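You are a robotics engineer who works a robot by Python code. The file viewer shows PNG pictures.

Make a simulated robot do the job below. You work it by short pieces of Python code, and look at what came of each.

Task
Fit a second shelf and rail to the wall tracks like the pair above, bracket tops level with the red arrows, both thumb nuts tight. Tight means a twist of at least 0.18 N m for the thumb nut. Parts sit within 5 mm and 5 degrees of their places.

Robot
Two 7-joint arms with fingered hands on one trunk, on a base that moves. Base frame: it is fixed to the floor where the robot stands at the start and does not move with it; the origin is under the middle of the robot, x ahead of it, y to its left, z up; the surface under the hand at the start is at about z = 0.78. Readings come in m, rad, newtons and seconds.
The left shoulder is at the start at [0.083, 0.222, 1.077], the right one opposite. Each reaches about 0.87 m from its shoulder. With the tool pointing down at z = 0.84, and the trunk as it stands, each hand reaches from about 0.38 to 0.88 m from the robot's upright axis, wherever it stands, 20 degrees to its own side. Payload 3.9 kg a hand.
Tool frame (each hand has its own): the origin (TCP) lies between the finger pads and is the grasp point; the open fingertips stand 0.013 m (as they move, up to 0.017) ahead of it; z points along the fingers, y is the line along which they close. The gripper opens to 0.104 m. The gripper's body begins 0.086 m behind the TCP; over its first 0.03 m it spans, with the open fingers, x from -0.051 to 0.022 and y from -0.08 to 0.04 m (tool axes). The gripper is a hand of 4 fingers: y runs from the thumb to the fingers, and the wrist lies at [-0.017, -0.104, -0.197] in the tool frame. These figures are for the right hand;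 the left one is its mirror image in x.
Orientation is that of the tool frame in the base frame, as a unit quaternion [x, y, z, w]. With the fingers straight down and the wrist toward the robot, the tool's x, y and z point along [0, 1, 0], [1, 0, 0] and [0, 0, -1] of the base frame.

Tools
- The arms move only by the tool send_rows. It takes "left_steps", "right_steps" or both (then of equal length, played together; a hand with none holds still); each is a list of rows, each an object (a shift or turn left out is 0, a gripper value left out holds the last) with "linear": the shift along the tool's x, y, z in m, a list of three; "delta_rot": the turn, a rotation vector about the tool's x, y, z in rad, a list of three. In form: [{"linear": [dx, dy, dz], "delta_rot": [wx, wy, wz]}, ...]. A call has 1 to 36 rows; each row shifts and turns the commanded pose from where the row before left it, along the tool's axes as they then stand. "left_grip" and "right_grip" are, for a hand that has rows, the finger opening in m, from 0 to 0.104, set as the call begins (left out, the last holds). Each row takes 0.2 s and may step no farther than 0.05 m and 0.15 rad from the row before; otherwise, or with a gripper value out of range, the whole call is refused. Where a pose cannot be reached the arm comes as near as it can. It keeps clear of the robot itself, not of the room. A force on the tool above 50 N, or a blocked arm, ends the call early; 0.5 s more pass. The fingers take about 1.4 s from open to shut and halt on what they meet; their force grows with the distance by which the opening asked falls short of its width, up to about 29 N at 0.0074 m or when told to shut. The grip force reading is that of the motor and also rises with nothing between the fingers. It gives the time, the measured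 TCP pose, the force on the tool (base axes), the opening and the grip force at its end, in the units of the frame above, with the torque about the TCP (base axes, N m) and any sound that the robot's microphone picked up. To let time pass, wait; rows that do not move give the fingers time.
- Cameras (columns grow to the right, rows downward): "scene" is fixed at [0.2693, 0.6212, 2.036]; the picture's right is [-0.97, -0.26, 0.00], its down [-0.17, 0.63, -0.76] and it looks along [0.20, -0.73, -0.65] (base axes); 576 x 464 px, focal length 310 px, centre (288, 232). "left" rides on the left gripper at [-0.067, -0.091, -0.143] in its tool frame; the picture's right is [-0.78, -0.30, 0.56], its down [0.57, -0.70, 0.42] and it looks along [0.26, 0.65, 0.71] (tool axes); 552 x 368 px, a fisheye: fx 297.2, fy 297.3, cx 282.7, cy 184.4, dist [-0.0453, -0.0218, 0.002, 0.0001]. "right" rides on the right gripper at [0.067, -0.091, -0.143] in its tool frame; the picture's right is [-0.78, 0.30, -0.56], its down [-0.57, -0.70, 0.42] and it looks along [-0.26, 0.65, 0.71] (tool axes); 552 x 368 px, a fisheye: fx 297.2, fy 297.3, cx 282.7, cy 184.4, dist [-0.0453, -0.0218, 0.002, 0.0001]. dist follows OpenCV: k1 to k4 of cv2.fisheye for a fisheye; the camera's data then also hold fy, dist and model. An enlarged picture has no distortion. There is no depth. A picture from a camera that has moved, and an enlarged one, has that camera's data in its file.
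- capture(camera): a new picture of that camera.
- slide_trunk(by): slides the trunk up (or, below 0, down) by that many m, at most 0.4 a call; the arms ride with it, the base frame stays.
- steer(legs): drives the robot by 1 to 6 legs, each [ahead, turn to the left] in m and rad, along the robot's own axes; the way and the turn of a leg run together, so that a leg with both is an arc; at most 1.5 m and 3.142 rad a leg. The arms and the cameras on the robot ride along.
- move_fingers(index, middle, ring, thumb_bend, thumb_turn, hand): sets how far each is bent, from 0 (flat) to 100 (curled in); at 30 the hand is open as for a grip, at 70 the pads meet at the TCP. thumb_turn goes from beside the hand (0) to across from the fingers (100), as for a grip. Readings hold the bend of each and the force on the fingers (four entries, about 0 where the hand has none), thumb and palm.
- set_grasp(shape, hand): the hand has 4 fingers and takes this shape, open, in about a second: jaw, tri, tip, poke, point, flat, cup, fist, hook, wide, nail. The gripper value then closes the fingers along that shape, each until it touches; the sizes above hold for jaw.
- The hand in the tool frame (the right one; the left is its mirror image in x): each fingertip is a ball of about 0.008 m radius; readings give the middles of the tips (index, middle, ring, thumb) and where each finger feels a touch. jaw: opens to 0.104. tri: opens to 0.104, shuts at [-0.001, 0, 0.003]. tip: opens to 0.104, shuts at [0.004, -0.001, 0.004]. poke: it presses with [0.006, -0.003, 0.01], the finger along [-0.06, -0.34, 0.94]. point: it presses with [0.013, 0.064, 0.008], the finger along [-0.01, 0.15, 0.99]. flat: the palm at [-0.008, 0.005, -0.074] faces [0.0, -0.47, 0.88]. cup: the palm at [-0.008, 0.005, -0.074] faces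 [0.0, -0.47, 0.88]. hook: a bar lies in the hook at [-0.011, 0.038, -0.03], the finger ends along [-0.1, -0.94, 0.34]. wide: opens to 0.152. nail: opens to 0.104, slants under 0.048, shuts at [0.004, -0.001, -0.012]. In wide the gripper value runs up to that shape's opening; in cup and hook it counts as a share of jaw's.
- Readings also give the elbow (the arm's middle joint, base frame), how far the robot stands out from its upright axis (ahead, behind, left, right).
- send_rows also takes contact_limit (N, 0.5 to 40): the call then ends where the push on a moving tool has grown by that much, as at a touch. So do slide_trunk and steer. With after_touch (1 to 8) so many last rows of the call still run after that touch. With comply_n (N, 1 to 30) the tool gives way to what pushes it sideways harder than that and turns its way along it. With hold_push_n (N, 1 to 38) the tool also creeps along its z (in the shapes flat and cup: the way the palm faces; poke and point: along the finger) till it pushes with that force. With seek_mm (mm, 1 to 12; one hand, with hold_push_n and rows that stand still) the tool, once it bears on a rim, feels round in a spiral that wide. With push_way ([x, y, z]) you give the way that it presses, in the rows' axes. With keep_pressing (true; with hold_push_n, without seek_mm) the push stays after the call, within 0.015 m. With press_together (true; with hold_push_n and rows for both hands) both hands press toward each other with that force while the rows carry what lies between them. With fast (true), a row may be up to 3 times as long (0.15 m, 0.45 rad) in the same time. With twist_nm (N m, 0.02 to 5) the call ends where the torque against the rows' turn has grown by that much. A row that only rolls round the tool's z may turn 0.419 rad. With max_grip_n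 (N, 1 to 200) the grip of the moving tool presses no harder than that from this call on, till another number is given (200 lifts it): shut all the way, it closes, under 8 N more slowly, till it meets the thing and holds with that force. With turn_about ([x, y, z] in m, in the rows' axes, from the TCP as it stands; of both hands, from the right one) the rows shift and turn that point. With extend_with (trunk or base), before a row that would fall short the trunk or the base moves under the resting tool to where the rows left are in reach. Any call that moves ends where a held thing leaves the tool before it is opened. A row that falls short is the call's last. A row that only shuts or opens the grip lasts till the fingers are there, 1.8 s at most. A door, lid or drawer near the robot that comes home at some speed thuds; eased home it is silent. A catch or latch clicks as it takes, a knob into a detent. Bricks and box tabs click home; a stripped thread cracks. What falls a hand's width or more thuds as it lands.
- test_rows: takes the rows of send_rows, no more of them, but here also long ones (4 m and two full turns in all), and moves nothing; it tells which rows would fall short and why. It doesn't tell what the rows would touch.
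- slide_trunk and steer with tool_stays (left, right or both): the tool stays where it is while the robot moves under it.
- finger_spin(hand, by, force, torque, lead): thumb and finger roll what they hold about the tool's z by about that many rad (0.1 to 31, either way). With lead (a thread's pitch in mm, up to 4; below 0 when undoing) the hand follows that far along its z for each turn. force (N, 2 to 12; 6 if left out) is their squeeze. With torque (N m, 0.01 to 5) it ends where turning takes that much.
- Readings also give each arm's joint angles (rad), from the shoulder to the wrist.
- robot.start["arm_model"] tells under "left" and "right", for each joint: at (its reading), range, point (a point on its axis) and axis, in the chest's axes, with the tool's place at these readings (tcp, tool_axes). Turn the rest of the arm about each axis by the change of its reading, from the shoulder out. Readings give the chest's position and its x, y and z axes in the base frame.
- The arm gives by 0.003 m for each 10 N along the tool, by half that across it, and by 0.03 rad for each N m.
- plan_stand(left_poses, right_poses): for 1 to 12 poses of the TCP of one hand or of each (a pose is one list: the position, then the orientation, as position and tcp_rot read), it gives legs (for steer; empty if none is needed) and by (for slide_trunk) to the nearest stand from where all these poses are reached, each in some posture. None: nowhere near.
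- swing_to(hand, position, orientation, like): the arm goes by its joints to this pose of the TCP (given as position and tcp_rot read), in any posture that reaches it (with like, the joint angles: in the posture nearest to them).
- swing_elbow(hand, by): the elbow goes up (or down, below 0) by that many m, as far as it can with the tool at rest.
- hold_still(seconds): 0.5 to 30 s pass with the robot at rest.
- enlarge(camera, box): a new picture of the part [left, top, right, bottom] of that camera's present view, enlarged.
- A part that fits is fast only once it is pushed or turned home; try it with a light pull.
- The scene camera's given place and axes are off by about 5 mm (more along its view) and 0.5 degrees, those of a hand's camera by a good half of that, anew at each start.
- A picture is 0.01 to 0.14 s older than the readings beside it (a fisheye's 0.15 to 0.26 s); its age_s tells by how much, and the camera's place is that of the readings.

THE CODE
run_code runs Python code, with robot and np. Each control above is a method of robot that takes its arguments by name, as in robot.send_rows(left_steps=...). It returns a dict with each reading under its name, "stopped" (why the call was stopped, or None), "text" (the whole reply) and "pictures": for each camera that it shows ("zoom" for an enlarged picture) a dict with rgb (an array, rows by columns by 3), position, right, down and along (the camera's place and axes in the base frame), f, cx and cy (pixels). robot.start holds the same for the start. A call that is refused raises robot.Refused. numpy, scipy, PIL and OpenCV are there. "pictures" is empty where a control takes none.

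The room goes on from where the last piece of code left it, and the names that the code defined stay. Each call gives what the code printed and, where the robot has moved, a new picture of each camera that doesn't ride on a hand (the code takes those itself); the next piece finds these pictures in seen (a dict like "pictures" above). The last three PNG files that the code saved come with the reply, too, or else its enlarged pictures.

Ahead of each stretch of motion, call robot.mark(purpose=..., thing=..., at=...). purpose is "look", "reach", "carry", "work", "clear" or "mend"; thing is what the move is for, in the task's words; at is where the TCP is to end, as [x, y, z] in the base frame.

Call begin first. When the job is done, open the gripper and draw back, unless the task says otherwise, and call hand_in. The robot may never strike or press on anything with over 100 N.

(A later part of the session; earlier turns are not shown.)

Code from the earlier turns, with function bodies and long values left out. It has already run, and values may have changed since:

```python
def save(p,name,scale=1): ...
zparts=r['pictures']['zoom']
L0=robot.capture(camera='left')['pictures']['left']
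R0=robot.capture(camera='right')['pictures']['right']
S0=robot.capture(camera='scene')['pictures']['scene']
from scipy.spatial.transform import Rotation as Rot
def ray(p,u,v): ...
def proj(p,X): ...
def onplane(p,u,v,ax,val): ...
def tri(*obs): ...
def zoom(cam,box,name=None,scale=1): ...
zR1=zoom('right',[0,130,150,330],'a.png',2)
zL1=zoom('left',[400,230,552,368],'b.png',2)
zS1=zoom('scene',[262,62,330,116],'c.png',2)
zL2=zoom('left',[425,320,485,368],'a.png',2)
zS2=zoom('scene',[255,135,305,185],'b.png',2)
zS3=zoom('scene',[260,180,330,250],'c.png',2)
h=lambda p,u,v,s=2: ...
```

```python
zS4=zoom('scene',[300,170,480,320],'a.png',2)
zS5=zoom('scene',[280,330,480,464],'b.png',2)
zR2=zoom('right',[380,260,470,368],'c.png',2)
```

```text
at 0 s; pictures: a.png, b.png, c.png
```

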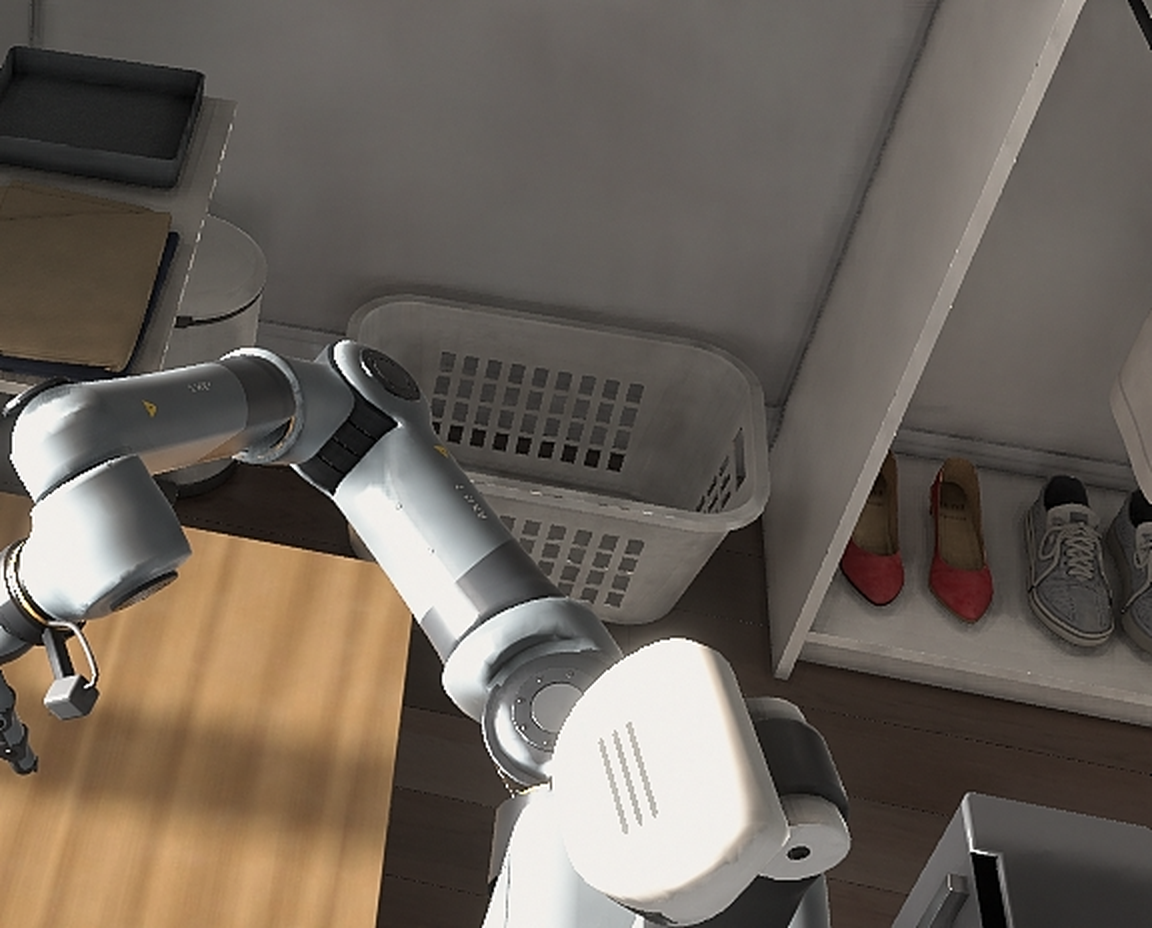

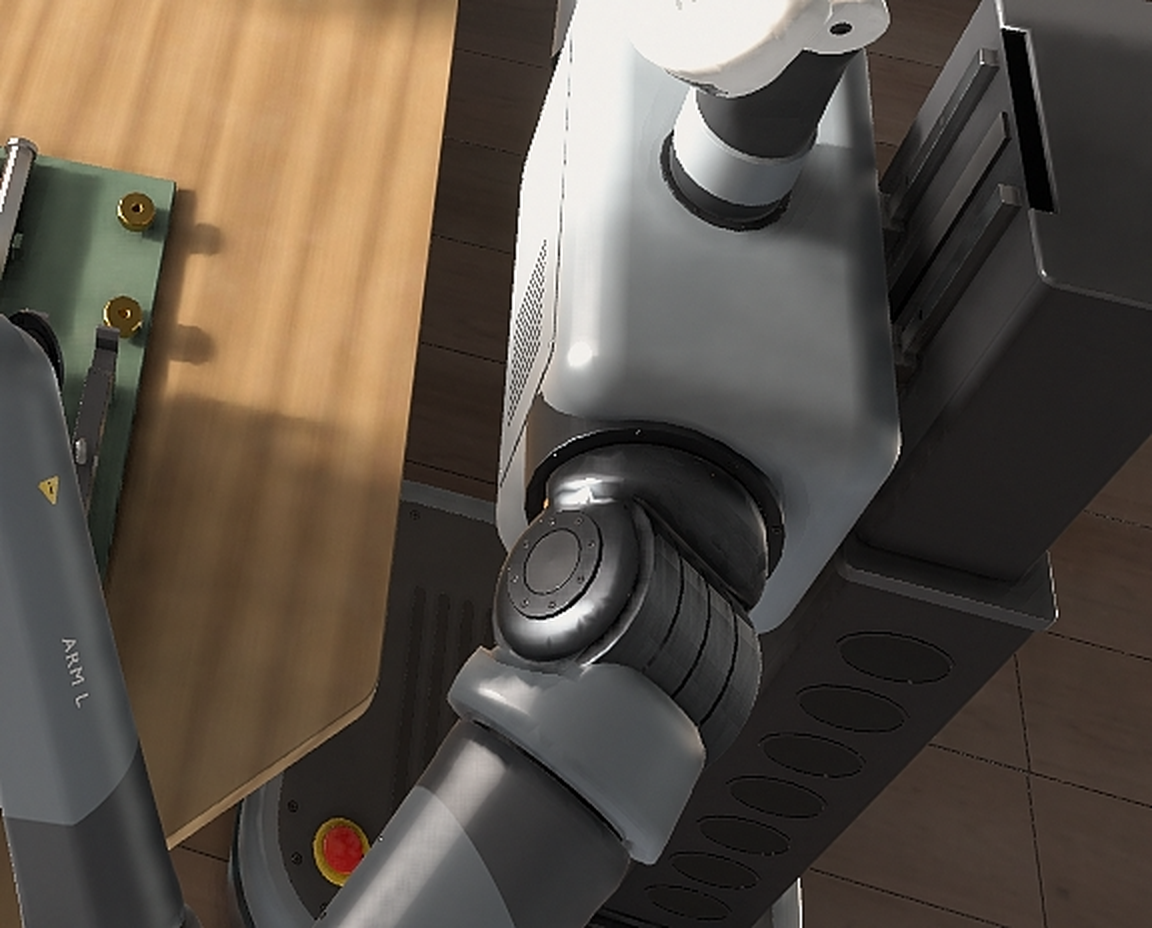

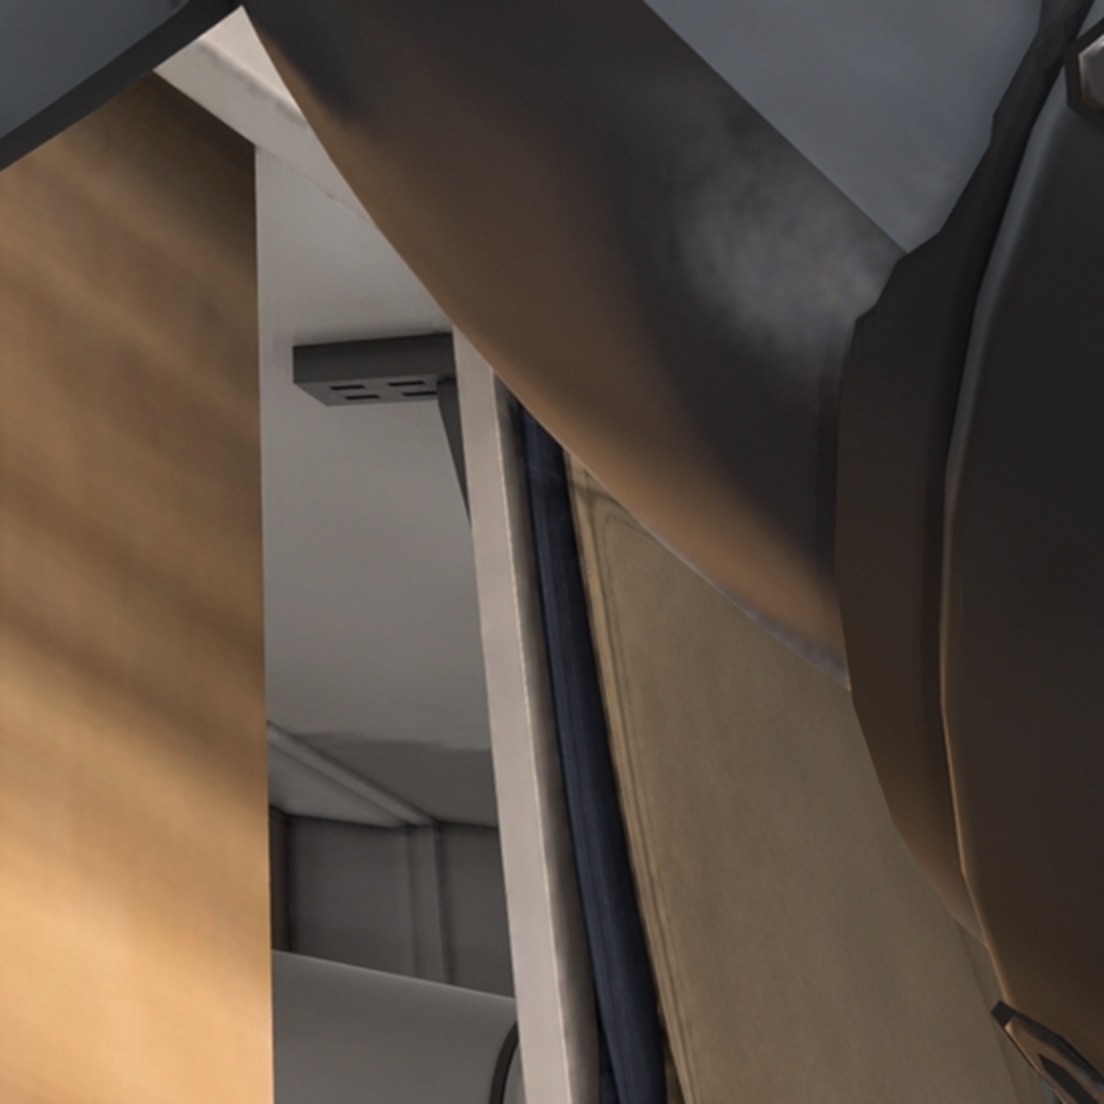

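```python
print('track bottom corners',tri(h(zR2,295,375),h(zS3,316,741)),tri(h(zR2,294,347),h(zS3,280,735)),tri(h(zR2,328,405),h(zS3,330,712)))
print('closet divider foot',onplane(*h(zS4,783,678),2,0), 'back',onplane(*h(zS4,762,520),2,0))
print('basket foot',onplane(*h(zS4,640,624),2,0),onplane(*h(zS4,690,590),2,0),onplane(*h(zS4,360,560),2,0))
for z in (0.25,0.3,0.35):
    print('basket rim',z,onplane(*h(zS4,720,528),2,z),onplane(*h(zS4,500,490),2,z),onplane(*h(zS4,400,295),2,z),onplane(*h(zS4,765,420),2,z))
print('bin foot',onplane(*h(zS4,190,496),2,0),onplane(*h(zS4,235,465),2,0))
print('floor-wall',onplane(*h(zS4,300,355),2,0))
for z in (0.15,0.2,0.25,0.3):
    print('base',z,onplane(*h(zS5,402,485),2,z),onplane(*h(zS5,238,850),2,z),onplane(*h(zS5,340,850),2,z),onplane(*h(zS5,800,900),2,z))
for z in (0.75,0.8,0.85):
    print('low shelf',z,onplane(*h(zS3,1110,85),2,z),onplane(*h(zS3,945,660),2,z),onplane(*h(zS3,310,630),2,z),onplane(*h(zS3,455,205),2,z))
print('low shelf near edge', onplane(*h(zR2,497,375),0,0.777),onplane(*h(zS3,285,555),0,0.777))
for y in (-1.5,-1.55,-1.6,-1.7,-1.8):
    print('closet shelf',y,onplane(*h(S0,968,246),1,y),onplane(*h(S0,1030,98),1,y),onplane(*h(S0,590,77),1,y))
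print('closet floor',onplane(*h(S0,1048,597),2,0))
```

```text
track bottom corners (array([ 0.7562, -0.8525,  0.6637]), [0.0057, 0.0057]) (array([ 0.7777, -0.8649,  0.6537]), [0.0039, 0.0039]) (array([ 0.757 , -0.8845,  0.6577]), [0.0038, 0.0038])
closet divider foot [-0.3989 -1.3614  0.    ] back [-0.3874 -1.6786  0.    ]
basket foot [-0.2086 -1.4138  0.    ] [-0.279  -1.5009  0.    ] [ 0.1888 -1.4379  0.    ]
basket rim 0.25 [-0.2526 -1.3663  0.25  ] [ 0.0301 -1.365   0.25  ] [ 0.1959 -1.76    0.25  ] [-0.3214 -1.6052  0.25  ]
basket rim 0.3 [-0.238  -1.3106  0.3   ] [ 0.0368 -1.3094  0.3   ] [ 0.1979 -1.6933  0.3   ] [-0.3048 -1.5429  0.3   ]
basket rim 0.35 [-0.2234 -1.255   0.35  ] [ 0.0435 -1.2538  0.35  ] [ 0.2    -1.6266  0.35  ] [-0.2883 -1.4805  0.35  ]
bin foot [ 0.4529 -1.5072  0.    ] [ 0.3968 -1.5938  0.    ]
floor-wall [ 0.3321 -1.8871  0.    ]
base 0.15 [ 0.1211 -0.2344  0.15  ] [0.2267 0.1202 0.15  ] [0.1389 0.0967 0.15  ] [-0.2552  0.0293  0.15  ]
base 0.2 [ 0.125  -0.2117  0.2   ] [0.2278 0.1335 0.2   ] [0.1424 0.1106 0.2   ] [-0.2412  0.045   0.2   ]
base 0.25 [ 0.1289 -0.189   0.25  ] [0.229  0.1468 0.25  ] [0.1458 0.1245 0.25  ] [-0.2273  0.0607  0.25  ]
base 0.3 [ 0.1329 -0.1663  0.3   ] [0.2301 0.16   0.3   ] [0.1493 0.1384 0.3   ] [-0.2134  0.0764  0.3   ]
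low shelf 0.75 [ 0.444  -1.4348  0.75  ] [ 0.4455 -0.9012  0.75  ] [ 0.7492 -0.8433  0.75  ] [ 0.7781 -1.2175  0.75  ]
low shelf 0.8 [ 0.4372 -1.3549  0.8   ] [ 0.4387 -0.842   0.8   ] [ 0.7306 -0.7863  0.8   ] [ 0.7583 -1.146   0.8   ]
low shelf 0.85 [ 0.4304 -1.275   0.85  ] [ 0.4318 -0.7828  0.85  ] [ 0.7119 -0.7294  0.85  ] [ 0.7385 -1.0745  0.85  ]
low shelf near edge [ 0.777  -0.8997  0.7329] [ 0.777  -0.8924  0.7531]
closet shelf -1.5 [-0.4046 -1.5     1.3056] [-0.4051 -1.5     1.7021] [ 0.795  -1.5     1.7023]
closet shelf -1.55 [-0.4205 -1.55    1.2884] [-0.421  -1.55    1.6942] [ 0.8074 -1.55    1.6944]
closet shelf -1.6 [-0.4364 -1.6     1.2712] [-0.4369 -1.6     1.6863] [ 0.8198 -1.6     1.6866]
closet shelf -1.7 [-0.4681 -1.7     1.2368] [-0.4687 -1.7     1.6706] [ 0.8446 -1.7     1.6708]
closet shelf -1.8 [-0.4999 -1.8     1.2024] [-0.5005 -1.8     1.6548] [ 0.8693 -1.8     1.6551]
closet floor [-1.1696 -1.364   0.    ]
at 0 s; pictures: none, as the robot has not moved
```

```python
zS6=zoom('scene',[208,390,278,440],'a.png',2)
zS7=zoom('scene',[262,316,322,372],'b.png',2)
zS8=zoom('scene',[150,400,300,464],'c.png',2)
```

```text
at 0 s; pictures: a.png, b.png, c.png
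```

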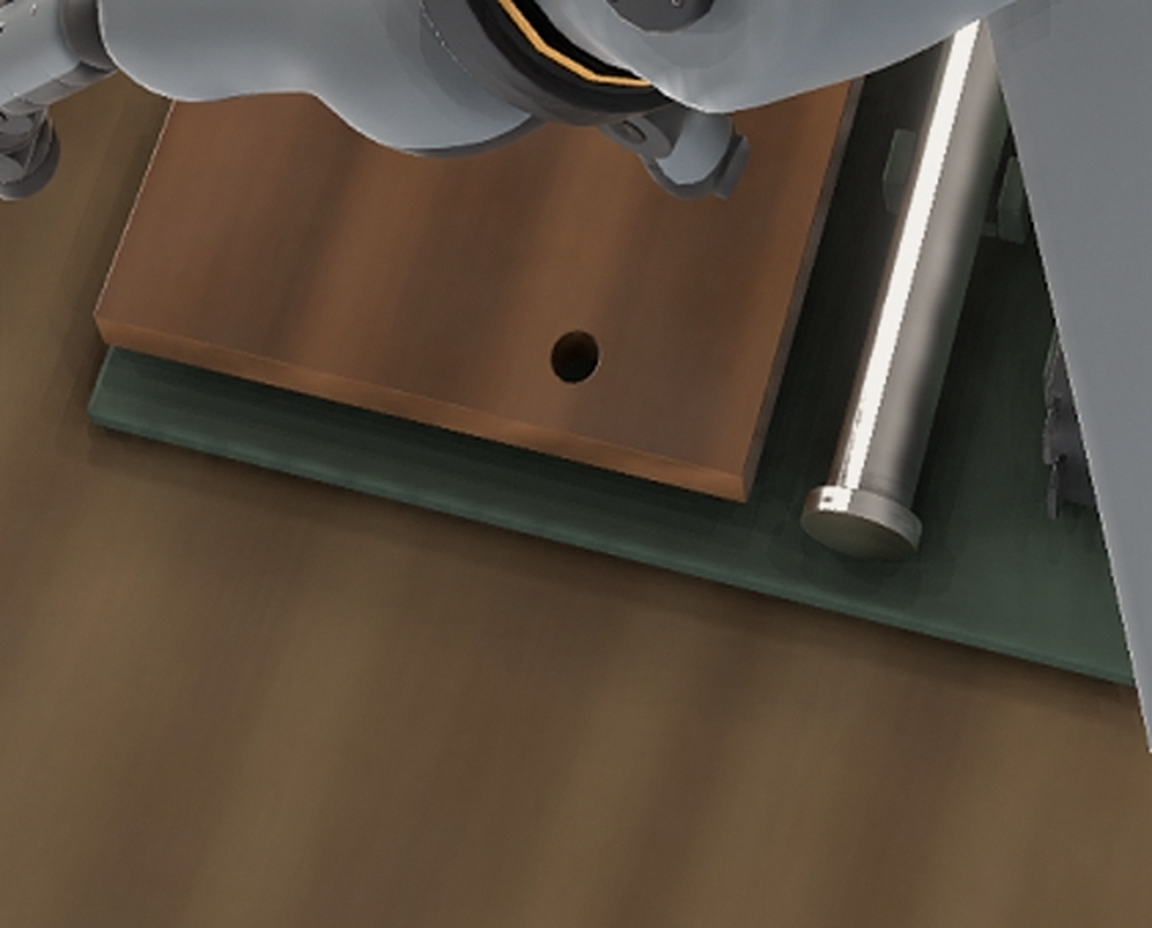

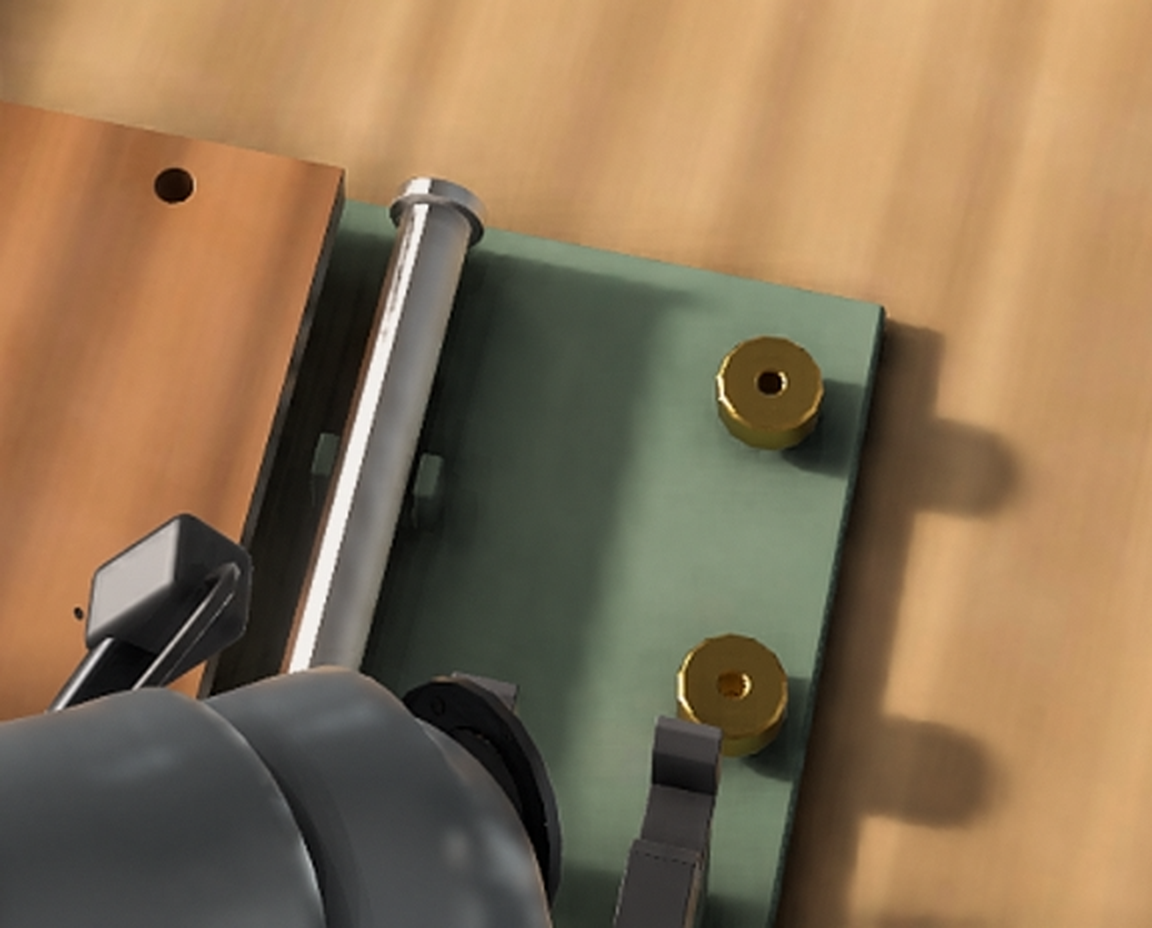

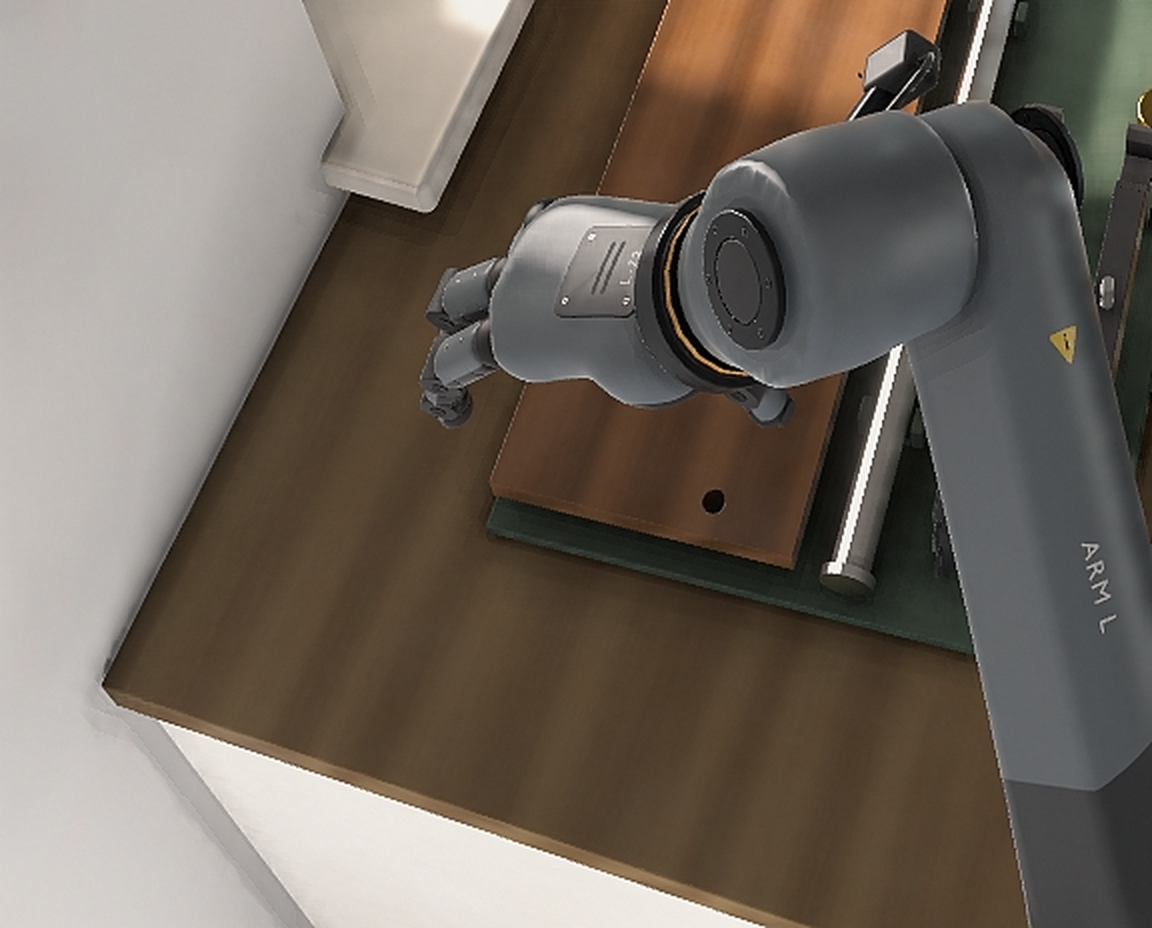

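```python
zR3=zoom('right',[0,170,70,290],'a.png',2)
zL3=zoom('left',[490,250,552,345],'b.png',2)
print({k:v for k,v in zR3.items() if k!='rgb'})
for z in (0.84,0.845,0.85):
    print(z,'far top',[onplane(*h(zL1,u,v),2,z) for u,v in [(313,347),(345,391),(858,171),(785,125)]])
    print(z,'near top',[onplane(*h(zL1,u,v),2,z) for u,v in [(435,518),(481,586),(1042,296)]])
    print(z,'hooks',[onplane(*h(zL2,u,v),2,z) for u,v in [(308,562),(433,744),(236,598),(250,617),(329,737),(343,757)]])
r=robot.test_rows(left_steps=[{'linear':[0,0,0.1]}]); print(r)
```

```text
{'position': array([ 0.3941, -0.0792,  1.1922]), 'right': array([ 0.2967, -0.7761,  0.5565]), 'down': array([-0.7007, -0.5729, -0.4253]), 'along': array([ 0.6489, -0.2637, -0.7138]), 'f': 567.1, 'cx': 1068.6, 'cy': 99.9, 'age_s': 0.186}
0.84 far top [array([0.4261, 0.2357, 0.84  ]), array([0.4113, 0.2343, 0.84  ]), array([0.42  , 0.0586, 0.84  ]), array([0.4364, 0.0603, 0.84  ])]
0.84 near top [array([0.375 , 0.2316, 0.84  ]), array([0.3587, 0.231 , 0.84  ]), array([0.3844, 0.0571, 0.84  ])]
0.84 hooks [array([0.4265, 0.2348, 0.84  ]), array([0.4107, 0.2339, 0.84  ]), array([0.4259, 0.2434, 0.84  ]), array([0.4241, 0.2432, 0.84  ]), array([0.4136, 0.2427, 0.84  ]), array([0.4119, 0.2426, 0.84  ])]
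0.845 far top [array([0.4265, 0.2352, 0.845 ]), array([0.4119, 0.2338, 0.845 ]), array([0.4205, 0.0607, 0.845 ]), array([0.4367, 0.0624, 0.845 ])]
0.845 near top [array([0.3762, 0.2312, 0.845 ]), array([0.3602, 0.2306, 0.845 ]), array([0.3854, 0.0592, 0.845 ])]
0.845 hooks [array([0.427 , 0.2342, 0.845 ]), array([0.4113, 0.2334, 0.845 ]), array([0.4263, 0.2428, 0.845 ]), array([0.4246, 0.2426, 0.845 ]), array([0.4142, 0.2421, 0.845 ]), array([0.4125, 0.2419, 0.845 ])]
0.85 far top [array([0.427 , 0.2346, 0.85  ]), array([0.4126, 0.2333, 0.85  ]), array([0.421 , 0.0628, 0.85  ]), array([0.4369, 0.0645, 0.85  ])]
0.85 near top [array([0.3773, 0.2307, 0.85  ]), array([0.3616, 0.2301, 0.85  ]), array([0.3865, 0.0613, 0.85  ])]
0.85 hooks [array([0.4274, 0.2337, 0.85  ]), array([0.4119, 0.2329, 0.85  ]), array([0.4267, 0.2421, 0.85  ]), array([0.425 , 0.2419, 0.85  ]), array([0.4148, 0.2414, 0.85  ]), array([0.4131, 0.2413, 0.85  ])]
{'stopped': None, 'text': 'every row is in reach\nleft fingertips at the last pose, as now bent (base frame): [[0.604, 0.254, 0.931], [0.605, 0.277, 0.93], [0.605, 0.301, 0.934], [0.485, 0.266, 0.933]]', 'every row is in reach': '', 'left fingertips at the last pose, as now bent (base frame)': [[0.604, 0.254, 0.931], [0.605, 0.277, 0.93], [0.605, 0.301, 0.934], [0.485, 0.266, 0.933]], 'pictures': {}}
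at 0 s; pictures: scene, a.png, b.png
```

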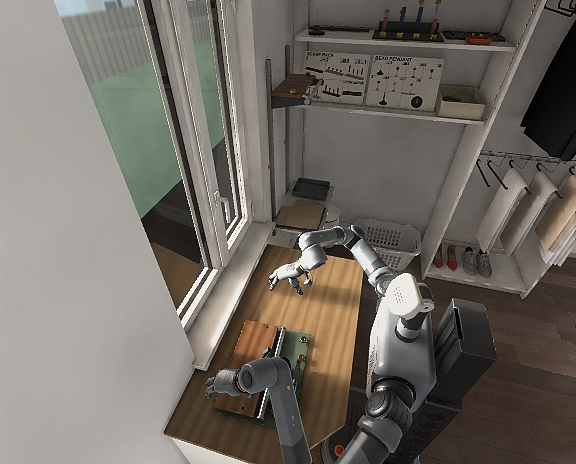

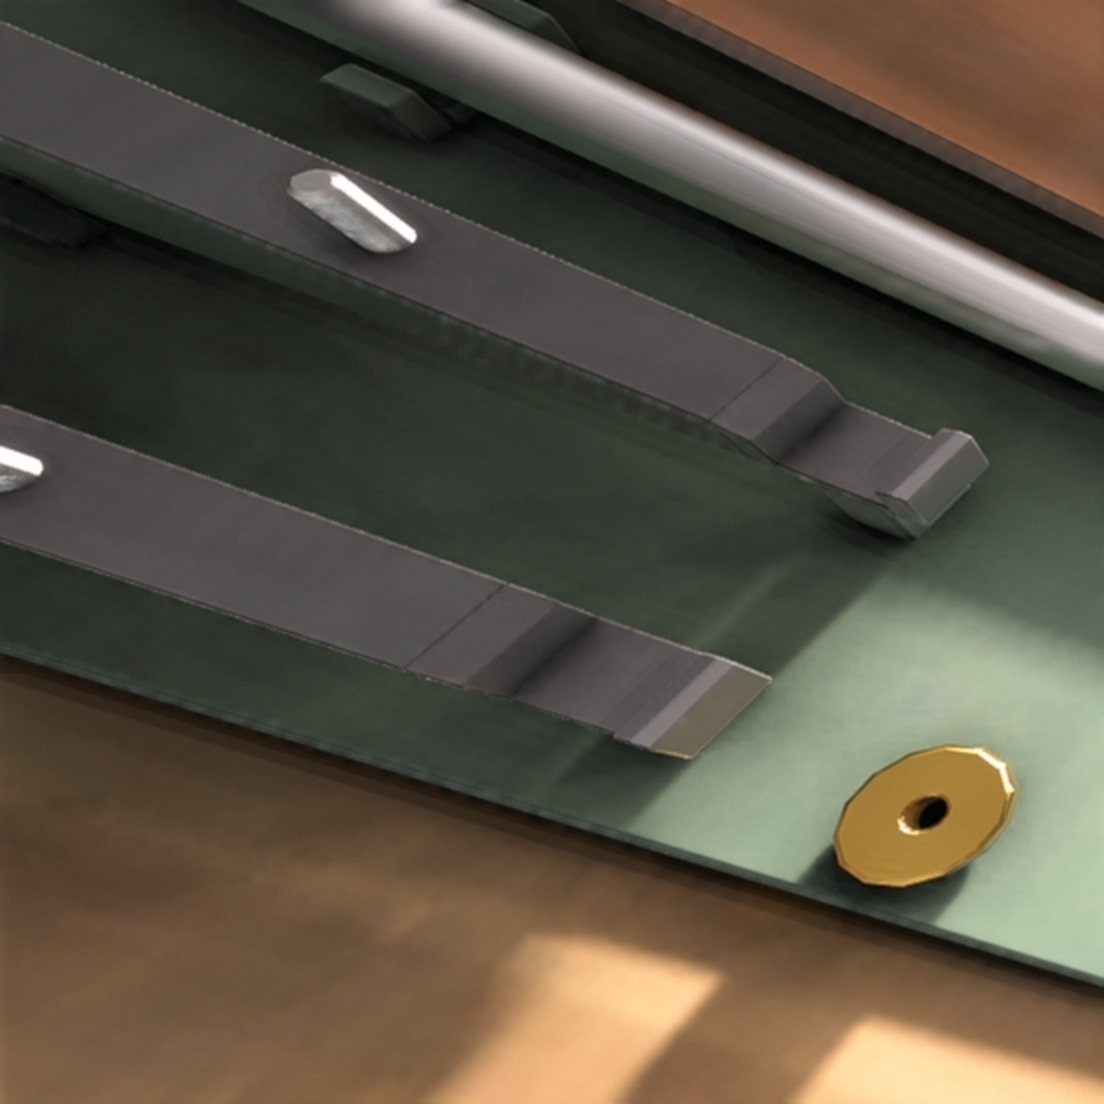

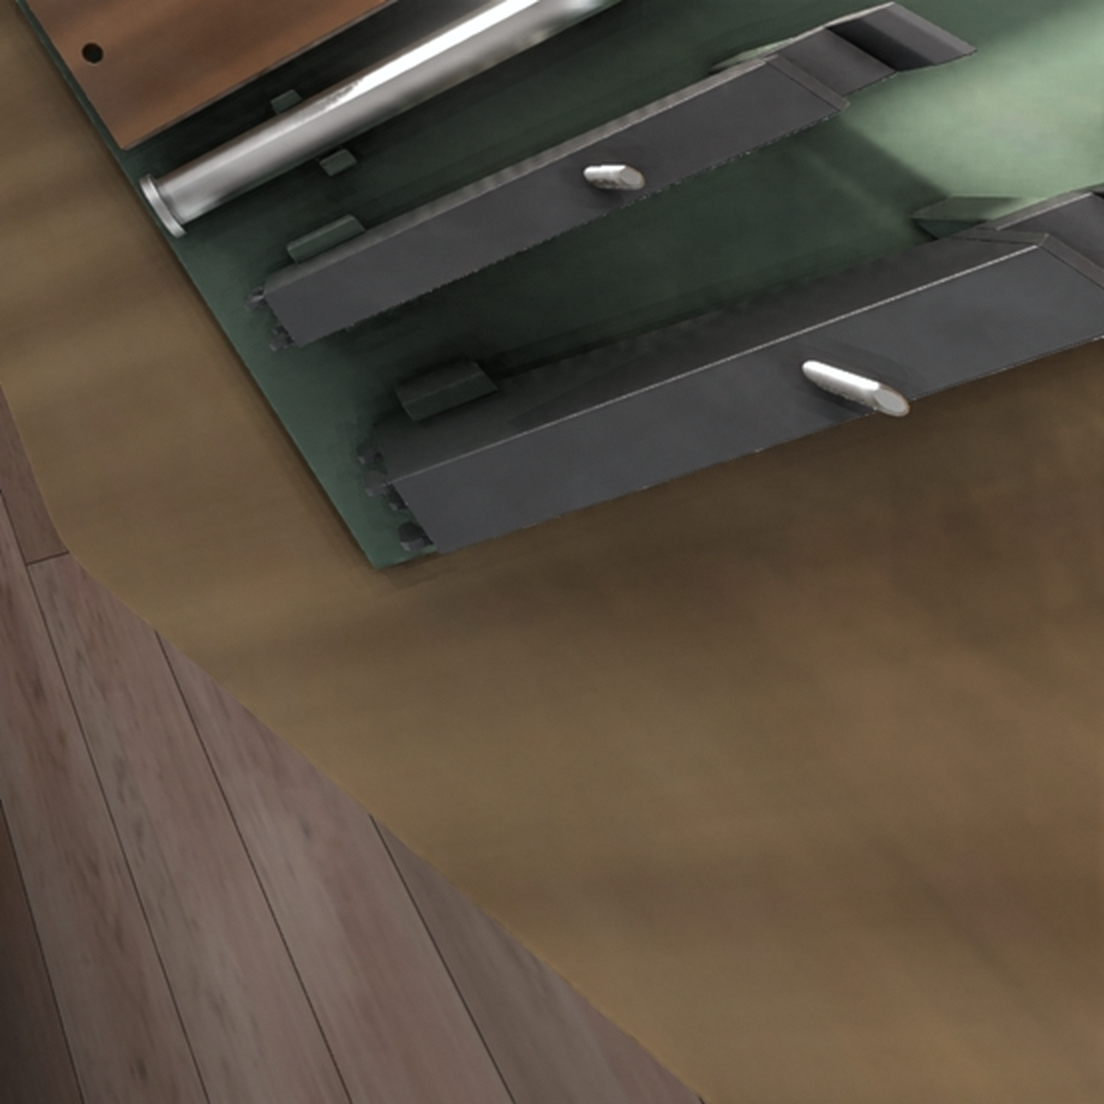

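```python
from scipy.optimize import least_squares
AM=robot.start['arm_model']
def fk(side,q,full=False):
    m=AM[side]; R=np.eye(3); t=np.zeros(3); pts=[]; axs=[]
    for i in range(7):
        p=np.array(m['point'][i]); a=np.array(m['axis'][i]); a=a/np.linalg.norm(a)
        pts.append(R@p+t); axs.append(R@a)
        Ri=Rot.from_rotvec(a*(q[i]-m['at'][i])).as_matrix()
        t=R@(p-Ri@p)+t; R=R@Ri
    P=R@np.array(m['tcp'])+t; Rt=R@np.array(m['tool_axes']).T
    return (P,Rt,np.array(pts),np.array(axs)) if full else (P,Rt)
def Rz(a): return Rot.from_rotvec([0,0,a]).as_matrix()
def Ry(a): return Rot.from_rotvec([0,a,0]).as_matrix()
def Rx(a): return Rot.from_rotvec([a,0,0]).as_matrix()
RDOWN=np.array([[0,1,0],[1,0,0],[0,0,-1.]]).T
def ik(side,P,R,stand,q0,w=0.02,iters=60):
    # stand=(x,y,heading,chest z)
    Rb=Rz(stand[2]); Pc=Rb.T@(np.array(P)-np.array([stand[0],stand[1],stand[3]])); Rc=Rb.T@R
    rg=np.array(AM[side]['range']); q=np.clip(np.array(q0,float),rg[:,0]+0.02,rg[:,1]-0.02)
    for it in range(iters):
        p,Rt,pts,axs=fk(side,q,True)
        e=np.r_[Pc-p,0.3*Rot.from_matrix(Rc@Rt.T).as_rotvec()]
        if np.linalg.norm(e)<2e-4: break
        J=np.vstack([np.cross(axs,p-pts).T,0.3*axs.T])
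        dq=J.T@np.linalg.solve(J@J.T+w**2*np.eye(6),e)
        dq*=min(1,0.3/np.abs(dq).max())
        q=np.clip(q+dq,rg[:,0]+0.02,rg[:,1]-0.02)
    p,Rt,pts,axs=fk(side,q,True)
    W=(Rb@pts.T).T+np.array([stand[0],stand[1],stand[3]])
    return q,float(np.linalg.norm(e)),W
def margin(side,q):
    rg=np.array(AM[side]['range']); return np.minimum(q-rg[:,0],rg[:,1]-q)
def family(side,P,R,stand,n=25,seed=0,base=None):
    rng=np.random.default_rng(seed); out=[]
    for i in range(n):
        q0=np.array(AM[side]['at'] if base is None else base)+rng.normal(0,0.5,7)*(i>0)
        q,e,W=ik(side,P,R,stand,q0)
        if e<1e-3: out.append((round(margin(side,q).min(),2),q.round(2),W[3].round(3),W[5].round(3)))
    out.sort(key=lambda a:-a[0]); return out
yawT=np.radians(3.0)
st0=(0,0,0,1.072)
for side,P,tilt in (('left',[0.424,0.16,0.828],0),('left',[0.424,0.16,0.828],0.4),('right',[0.372,0.165,0.828],0),('right',[0.372,0.165,0.828],0.4),('right',[0.424,0.165,0.828],0.4)):
    R=Rz(yawT)@RDOWN@Ry(tilt)
    print(side,tilt,R[:,2])
    for o in family(side,P,R,st0)[:3]: print('   ',o)
```

```text
left 0 [ 0.  0. -1.]
left 0.4 [-0.0204  0.3889 -0.9211]
right 0 [ 0.  0. -1.]
    (np.float64(0.66), array([ 1.95,  0.26, -1.61,  1.78, -1.93,  1.34, -1.18]), array([ 0.357, -0.145,  1.188]), array([0.269, 0.143, 1.025]))
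    (np.float64(0.63), array([ 1.91,  0.27, -1.58,  1.78, -1.96,  1.38, -1.19]), array([ 0.361, -0.149,  1.178]), array([0.269, 0.143, 1.025]))
    (np.float64(0.58), array([ 1.85,  0.27, -1.54,  1.78, -2.01,  1.43, -1.22]), array([ 0.366, -0.156,  1.162]), array([0.269, 0.143, 1.025]))
right 0.4 [-0.0204  0.3889 -0.9211]
    (np.float64(0.47), array([ 1.62,  0.5 , -1.47,  2.05, -2.33,  1.25, -0.98]), array([ 0.379, -0.239,  1.117]), array([0.272, 0.068, 1.002]))
    (np.float64(0.47), array([ 1.69,  0.49, -1.52,  2.04, -2.3 ,  1.21, -0.94]), array([ 0.378, -0.232,  1.135]), array([0.272, 0.068, 1.002]))
    (np.float64(0.47), array([ 1.75,  0.49, -1.56,  2.04, -2.28,  1.17, -0.89]), array([ 0.375, -0.224,  1.152]), array([0.272, 0.068, 1.002]))
right 0.4 [-0.0204  0.3889 -0.9211]
    (np.float64(0.59), array([ 1.65,  0.54, -1.52,  1.92, -2.28,  1.1 , -1.08]), array([ 0.377, -0.247,  1.129]), array([0.324, 0.068, 1.002]))
    (np.float64(0.57), array([ 1.6 ,  0.54, -1.48,  1.93, -2.3 ,  1.13, -1.11]), array([ 0.378, -0.252,  1.116]), array([0.324, 0.068, 1.002]))
    (np.float64(0.53), array([ 1.53,  0.54, -1.42,  1.93, -2.33,  1.18, -1.16]), array([ 0.378, -0.259,  1.096]), array([0.324, 0.068, 1.002]))
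at 0 s; pictures: none, as the robot has not moved
```

```python
for cz in (1.15,1.22,1.3):
  for side,P,tilt in (('left',[0.424,0.16,0.828],0),('left',[0.424,0.16,0.828],0.35),('left',[0.372,0.16,0.828],0.35),('right',[0.372,0.165,0.828],0.35),('right',[0.424,0.165,0.828],0.35)):
    R=Rz(yawT)@RDOWN@Ry(tilt)
    f=family(side,P,R,(0,0,0,cz),n=10)
    print(cz,side,P[0],tilt,f[0] if f else None)
print('wall')
for st in [(0.1,-1.0,0,1.25),(0.1,-1.0,-0.35,1.25),(0.15,-0.98,-0.35,1.3),(0.1,-0.95,-0.5,1.3),(0.15,-1.05,0,1.3)]:
  for side,P in (('left',[0.68,-0.92,1.12]),('right',[0.68,-1.27,1.12])):
    for tilt in (0,0.35,0.6):
      R=Rz(-np.pi/2)@RDOWN@Ry(tilt)
      f=family(side,P,R,st,n=10)
      print(st,side,tilt,f[0] if f else None)
```

```text
1.15 left 0.424 0 (np.float64(0.06), array([ 0.01,  0.84, -0.7 ,  2.45,  0.06, -1.48,  1.07]), array([0.095, 0.425, 0.943]), array([0.319, 0.171, 1.025]))
1.15 left 0.424 0.35 (np.float64(0.14), array([ 0.43,  0.9 , -1.11,  2.38,  0.05, -1.81,  1.21]), array([0.196, 0.425, 0.979]), array([0.322, 0.103, 1.018]))
1.15 left 0.372 0.35 (np.float64(0.02), array([ 0.32,  0.92, -1.17,  2.49, -0.09, -1.88,  1.23]), array([0.166, 0.431, 0.969]), array([0.271, 0.103, 1.018]))
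1.15 right 0.372 0.35 (np.float64(0.39), array([ 1.54,  0.38, -1.61,  1.94, -2.47,  1.23, -0.93]), array([ 0.381, -0.214,  1.157]), array([0.272, 0.076, 1.007]))
1.15 right 0.424 0.35 (np.float64(0.43), array([ 1.52,  0.43, -1.6 ,  1.83, -2.44,  1.11, -1.06]), array([ 0.381, -0.228,  1.157]), array([0.324, 0.076, 1.007]))
1.22 left 0.424 0 (np.float64(0.23), array([-0.08,  0.77, -0.75,  2.28, -0.09, -1.29,  1.06]), array([0.067, 0.409, 0.997]), array([0.319, 0.171, 1.025]))
1.22 left 0.424 0.35 (np.float64(0.32), array([ 0.27,  0.8 , -1.11,  2.2 , -0.14, -1.66,  1.17]), array([0.158, 0.408, 1.013]), array([0.322, 0.103, 1.018]))
1.22 left 0.372 0.35 (np.float64(0.22), array([ 0.08,  0.78, -1.09,  2.29, -0.32, -1.69,  1.12]), array([0.105, 0.406, 0.997]), array([0.27 , 0.103, 1.018]))
1.22 right 0.372 0.35 (np.float64(0.21), array([ 1.38,  0.31, -1.68,  1.83, -2.65,  1.19, -0.93]), array([ 0.373, -0.21 ,  1.171]), array([0.272, 0.076, 1.007]))
1.22 right 0.424 0.35 (np.float64(0.26), array([ 1.37,  0.35, -1.65,  1.71, -2.6 ,  1.07, -1.04]), array([ 0.374, -0.221,  1.175]), array([0.324, 0.076, 1.007]))
1.3 left 0.424 0 (np.float64(0.48), array([-0.23,  0.52, -0.68,  2.03, -0.25, -1.08,  0.91]), array([0.022, 0.35 , 1.043]), array([0.319, 0.171, 1.025]))
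1.3 left 0.424 0.35 (np.float64(0.55), array([ 0.11,  0.66, -1.06,  1.95, -0.32, -1.46,  1.14]), array([0.118, 0.379, 1.06 ]), array([0.322, 0.103, 1.018]))
1.3 left 0.372 0.35 (np.float64(0.5), array([-0.17,  0.56, -0.95,  2.02, -0.54, -1.41,  1.01]), array([0.037, 0.355, 1.043]), array([0.27 , 0.103, 1.018]))
1.3 right 0.372 0.35 (np.float64(0.04), array([ 1.19,  0.23, -1.75,  1.65, -2.82,  1.11, -0.93]), array([ 0.353, -0.205,  1.192]), array([0.272, 0.076, 1.007]))
1.3 right 0.424 0.35 (np.float64(0.1), array([ 1.2 ,  0.25, -1.7 ,  1.53, -2.77,  0.98, -1.04]), array([ 0.356, -0.21 ,  1.197]), array([0.324, 0.076, 1.007]))
wall
(0.1, -1.0, 0, 1.25) left 0 (np.float64(0.64), array([ 1.17,  0.94, -0.78,  1.66,  1.86, -1.37, -0.65]), array([ 0.422, -0.61 ,  1.236]), array([ 0.697, -0.816,  1.317]))
(0.1, -1.0, 0, 1.25) left 0.35 (np.float64(0.54), array([ 0.87,  0.89, -0.53,  1.98,  1.44, -1.31, -0.65]), array([ 0.392, -0.595,  1.168]), array([ 0.628, -0.816,  1.31 ]))
(0.1, -1.0, 0, 1.25) left 0.6 (np.float64(0.38), array([ 0.64,  0.7 , -0.37,  2.14,  1.08, -1.36, -0.75]), array([ 0.366, -0.62 ,  1.094]), array([ 0.583, -0.816,  1.292]))
(0.1, -1.0, 0, 1.25) right 0 (np.float64(0.11), array([ 1.71,  1.12, -1.56,  1.45, -1.78,  1.89, -1.  ]), array([ 0.407, -1.39 ,  1.357]), array([ 0.663, -1.166,  1.317]))
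(0.1, -1.0, 0, 1.25) right 0.35 (np.float64(0.25), array([ 1.65,  1.27, -1.48,  1.76, -1.96,  1.76, -0.69]), array([ 0.377, -1.423,  1.354]), array([ 0.597, -1.166,  1.299]))
(0.1, -1.0, 0, 1.25) right 0.6 (np.float64(0.3), array([ 1.59,  1.34, -1.44,  1.95, -2.14,  1.7 , -0.46]), array([ 0.361, -1.439,  1.346]), array([ 0.555, -1.166,  1.273]))
(0.1, -1.0, -0.35, 1.25) left 0 (np.float64(0.56), array([ 0.5 ,  1.29, -0.12,  1.96,  1.85, -1.44, -0.56]), array([ 0.44 , -0.604,  1.2  ]), array([ 0.697, -0.816,  1.317]))
(0.1, -1.0, -0.35, 1.25) left 0.35 (np.float64(0.29), array([ 0.2 ,  1.53,  0.02,  2.23,  1.72, -1.04, -0.62]), array([ 0.39 , -0.563,  1.247]), array([ 0.628, -0.815,  1.31 ]))
(0.1, -1.0, -0.35, 1.25) left 0.6 (np.float64(0.13), array([-0.21,  1.66,  0.28,  2.38,  1.47, -0.73, -0.56]), array([ 0.353, -0.548,  1.28 ]), array([ 0.583, -0.816,  1.292]))
(0.1, -1.0, -0.35, 1.25) right 0 (np.float64(0.19), array([ 1.81,  0.52, -1.55,  1.  , -1.79,  1.82, -1.17]), array([ 0.37 , -1.339,  1.35 ]), array([ 0.663, -1.166,  1.317]))
(0.1, -1.0, -0.35, 1.25) right 0.35 (np.float64(0.33), array([ 1.76,  0.71, -1.48,  1.39, -1.97,  1.68, -0.8 ]), array([ 0.343, -1.39 ,  1.352]), array([ 0.597, -1.166,  1.299]))
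(0.1, -1.0, -0.35, 1.25) right 0.6 (np.float64(0.38), array([ 1.7 ,  0.79, -1.44,  1.61, -2.16,  1.62, -0.55]), array([ 0.328, -1.414,  1.342]), array([ 0.555, -1.166,  1.273]))
(0.15, -0.98, -0.35, 1.3) left 0 (np.float64(0.34), array([ 0.27,  1.09,  0.  ,  2.17,  1.64, -1.48, -0.47]), array([ 0.462, -0.589,  1.181]), array([ 0.697, -0.816,  1.317]))
(0.15, -0.98, -0.35, 1.3) left 0.35 (np.float64(0.1), array([-0.02,  1.6 ,  0.04,  2.42,  1.56, -0.84, -0.48]), array([ 0.418, -0.532,  1.309]), array([ 0.628, -0.816,  1.31 ]))
(0.15, -0.98, -0.35, 1.3) left 0.6 (np.float64(0.04), array([ 0.07,  2.21, -0.47,  2.47,  0.31, -0.07,  0.66]), array([ 0.394, -0.577,  1.464]), array([ 0.583, -0.816,  1.292]))
(0.15, -0.98, -0.35, 1.3) right 0 (np.float64(0.22), array([ 1.72,  0.69, -1.56,  1.32, -1.81,  1.79, -1.01]), array([ 0.397, -1.37 ,  1.388]), array([ 0.663, -1.166,  1.317]))
(0.15, -0.98, -0.35, 1.3) right 0.35 (np.float64(0.34), array([ 1.67,  0.84, -1.5 ,  1.64, -2.02,  1.66, -0.67]), array([ 0.369, -1.407,  1.384]), array([ 0.597, -1.166,  1.299]))
(0.15, -0.98, -0.35, 1.3) right 0.6 (np.float64(0.38), array([ 1.59,  0.91, -1.46,  1.83, -2.24,  1.63, -0.44]), array([ 0.354, -1.426,  1.371]), array([ 0.555, -1.166,  1.273]))
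(0.1, -0.95, -0.5, 1.3) left 0 (np.float64(0.46), array([ 0.27,  1.64, -0.18,  2.06,  2.02, -1.05, -0.61]), array([ 0.452, -0.563,  1.324]), array([ 0.697, -0.816,  1.317]))
(0.1, -0.95, -0.5, 1.3) left 0.35 (np.float64(0.2), array([-0.25,  1.62,  0.26,  2.31,  1.59, -0.82, -0.5 ]), array([ 0.413, -0.536,  1.316]), array([ 0.628, -0.816,  1.31 ]))
(0.1, -0.95, -0.5, 1.3) left 0.6 (np.float64(0.1), array([ 0.26,  2.22, -0.71,  2.41,  0.39, -0.07,  0.6 ]), array([ 0.39 , -0.579,  1.463]), array([ 0.583, -0.815,  1.292]))
(0.1, -0.95, -0.5, 1.3) right 0 (np.float64(0.32), array([ 1.75,  0.31, -1.55,  0.78, -1.86,  1.69, -1.3 ]), array([ 0.345, -1.283,  1.366]), array([ 0.663, -1.166,  1.317]))
(0.1, -0.95, -0.5, 1.3) right 0.35 (np.float64(0.47), array([ 1.7 ,  0.54, -1.49,  1.24, -2.05,  1.54, -0.89]), array([ 0.313, -1.344,  1.371]), array([ 0.597, -1.166,  1.299]))
(0.1, -0.95, -0.5, 1.3) right 0.6 (np.float64(0.53), array([ 1.63,  0.64, -1.46,  1.47, -2.26,  1.47, -0.62]), array([ 0.294, -1.371,  1.36 ]), array([ 0.555, -1.166,  1.273]))
(0.15, -1.05, 0, 1.3) left 0 (np.float64(0.6), array([ 0.84,  1.04, -0.57,  1.91,  1.79, -1.39, -0.66]), array([ 0.418, -0.615,  1.235]), array([ 0.697, -0.816,  1.317]))
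(0.15, -1.05, 0, 1.3) left 0.35 (np.float64(0.35), array([ 0.47,  0.66, -0.19,  2.17,  1.22, -1.58, -0.78]), array([ 0.378, -0.669,  1.11 ]), array([ 0.628, -0.816,  1.31 ]))
(0.15, -1.05, 0, 1.3) left 0.6 (np.float64(0.19), array([ 0.32,  0.7 , -0.21,  2.32,  1.05, -1.38, -0.88]), array([ 0.338, -0.653,  1.097]), array([ 0.583, -0.816,  1.292]))
(0.15, -1.05, 0, 1.3) right 0 (np.float64(0.12), array([ 1.65,  1.08, -1.57,  1.65, -1.74,  1.89, -0.74]), array([ 0.466, -1.435,  1.393]), array([ 0.663, -1.166,  1.317]))
(0.15, -1.05, 0, 1.3) right 0.35 (np.float64(0.2), array([ 1.6 ,  1.18, -1.51,  1.92, -1.96,  1.81, -0.44]), array([ 0.446, -1.46 ,  1.389]), array([ 0.597, -1.166,  1.299]))
(0.15, -1.05, 0, 1.3) right 0.6 (np.float64(0.2), array([ 1.53,  1.22, -1.46,  2.09, -2.17,  1.81, -0.22]), array([ 0.439, -1.471,  1.377]), array([ 0.555, -1.166,  1.273]))
at 0 s; pictures: none, as the robot has not moved
```

```python
from scipy.spatial.transform import Slerp
from scipy.interpolate import PchipInterpolator
ST={'r':robot.start}
def upd(r,show=True):
    ST['r']=r
    if show:
        print('stopped:',r.get('stopped'),'| clock',r.get('clock'),'| base',r.get('robot x, y, heading'),'chest',r.get('chest position'))
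        for s in ('left','right'):
            print(' ',s,r.get(s+'_position'),r.get(s+'_tcp_rot'),'F',r.get(s+'_wrist_force'),'T',r.get(s+'_ft_torque'),'open',r.get(s+'_opening'),'gf',r.get(s+'_gripper_force'),'ff',r.get(s+'_finger forces'))
            print('     q',r.get(s+'_joint angles'),'elbow',r.get(s+'_elbow'))
        known=('clock','left_','right_','trunk travel','robot x','stands out','chest')
        ex=[l for l in r['text'].split('\n') if not l.startswith(known)]
        if ex: print('  extra:',ex)
    return r
def pose(s,r=None):
    r=r or ST['r']; return np.array(r[s+'_position'],float),Rot.from_quat(r[s+'_tcp_rot']).as_matrix()
def path(P0,R0,wps,v=0.035,w=0.11,n=None,ease=True):
    Ps=[np.array(P0,float)]+[np.array(p,float) for p,_ in wps]; Rs=[R0]+[r for _,r in wps]
    seg=[max(np.linalg.norm(Ps[i+1]-Ps[i])/v,Rot.from_matrix(Rs[i].T@Rs[i+1]).magnitude()/w,1e-3) for i in range(len(wps))]
    t=np.r_[0,np.cumsum(seg)]
    if n is None: n=max(1,int(np.ceil(t[-1]*(1.25 if ease else 1))))
    u=np.arange(1,n+1)/n
    if ease and n>3:
        a=0.2; vm=1/(1-a)
        u=np.where(u<a,vm*u*u/(2*a),np.where(u>1-a,1-vm*(1-u)**2/(2*a),vm*(u-a/2)))
    tt=np.clip(u*t[-1],0,t[-1])
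    PP=PchipInterpolator(t,np.array(Ps))(tt) if len(wps)>1 else np.array([Ps[0]+(Ps[1]-Ps[0])*x/t[-1] for x in tt])
    RR=Slerp(t,Rot.from_matrix(np.array(Rs)))(tt).as_matrix()
    return list(zip(PP,RR))
def torows(P0,R0,pp):
    rows=[];P=P0;R=R0
    for p,r in pp:
        rows.append({'linear':(R.T@(p-P)).tolist(),'delta_rot':Rot.from_matrix(R.T@r).as_rotvec().tolist()}); P,R=p,r
    return rows
def mkrows(left=None,right=None,v=0.035,w=0.11,n=None,ease=True):
    d={k:x for k,x in (('left',left),('right',right)) if x is not None}
    if n is None: n=max(len(path(*pose(s),x,v,w,None,ease)) for s,x in d.items())
    return {s+'_steps':torows(*pose(s),path(*pose(s),x,v,w,n,ease)) for s,x in d.items()}
def go(left=None,right=None,v=0.035,w=0.11,n=None,ease=True,test=True,show=True,**kw):
    a=mkrows(left,right,v,w,n,ease)
    if test:
        t=robot.test_rows(**a)
        if not t['text'].startswith('every row is in reach'):
            print('NOT MOVED:',t['text']); return None
    return upd(robot.send_rows(**a,**kw),show)
def cap(cam,name=None,scale=2):
    p=robot.capture(camera=cam)['pictures'][cam]
    if name: save(p,name,scale)
    return p
def zoomat(cam,X,half,name=None,scale=2,base=None):
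    p=base or cap(cam); u,v=proj(p,X); H,W=p['rgb'].shape[:2]
    b=[int(round(max(0,u-half))),int(round(max(0,v-half))),int(round(min(W,u+half))),int(round(min(H,v+half)))]
    return zoom(cam,b,name,scale)
# far bracket
ub=Rz(yawT)@np.array([0,1.,0])
backF=np.array([0.4215,0.2345,0.845])
Rg=Rz(yawT)@RDOWN@Ry(0.3)
PgL=backF-0.078*ub+np.array([0,0,-0.022])
pre=PgL+np.array([0,0,0.075])
print(PgL)
robot.mark(purpose='reach',thing='bracket',at=pre.tolist())
upd(robot.slide_trunk(by=0.15,tool_stays='both'))
go(left=[(pre,Rg)],left_grip=0.032)
L1=cap('left','a.png'); R1=cap('right','b.png')
```

```text
[0.4256 0.1566 0.823 ]
stopped: None | clock 2.8 | base [0.0008, -0.0023, 0.004] chest [0.0007, 0.0003, 1.2231]
  left [0.5453, 0.2665, 1.0332] [0.707, 0.707, 0.0, 0.0] F [0.2, 0.6, -0.7] T [0.0, -0.01, 0.0] open 0.1037 gf 0.3 ff [0.1, 0.0, 0.0, 0.0, 0.0, 0.1]
     q [0.344, 1.159, -0.305, 2.253, 0.817, -1.41, 0.848] elbow [0.1698, 0.4786, 1.1184]
  right [0.4837, -0.1453, 1.0484] [0.707, 0.707, 0.0, 0.0] F [0.7, 0.2, -0.2] T [0.03, 0.0, -0.01] open 0.1035 gf 0.1 ff [0.1, 0.0, 0.0, 0.0, 0.1, 0.1]
     q [0.897, 1.306, -0.67, 2.204, -2.084, 1.428, -2.089] elbow [0.2356, -0.4718, 1.2147]
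stopped: None | clock 4.9 | base [0.0008, -0.0023, 0.004] chest [0.0008, 0.0004, 1.2231]
  left [0.4268, 0.1552, 0.8977] [0.68, 0.718, 0.103, -0.106] F [0.0, -0.2, 0.4] T [-0.04, 0.01, 0.04] open 0.0295 gf 0.0 ff [0.0, 0.1, 0.0, 0.0, 0.0, 0.0]
     q [0.37, 0.887, -1.058, 2.377, 0.024, -1.768, 1.197] elbow [0.1812, 0.424, 1.0422]
  right [0.484, -0.1451, 1.049] [0.707, 0.707, 0.0, 0.0] F [-0.5, 0.6, 0.2] T [-0.04, 0.01, 0.01] open 0.1035 gf 0.0 ff [0.0, 0.0, 0.1, 0.1, 0.0, 0.0]
     q [0.897, 1.306, -0.67, 2.204, -2.084, 1.429, -2.089] elbow [0.2327, -0.4701, 1.2152]
  extra: ["left joints allow a turn about the tool's z of: [4.712, -0.349]"]
at 5 s; pictures: scene, a.png, b.png
```

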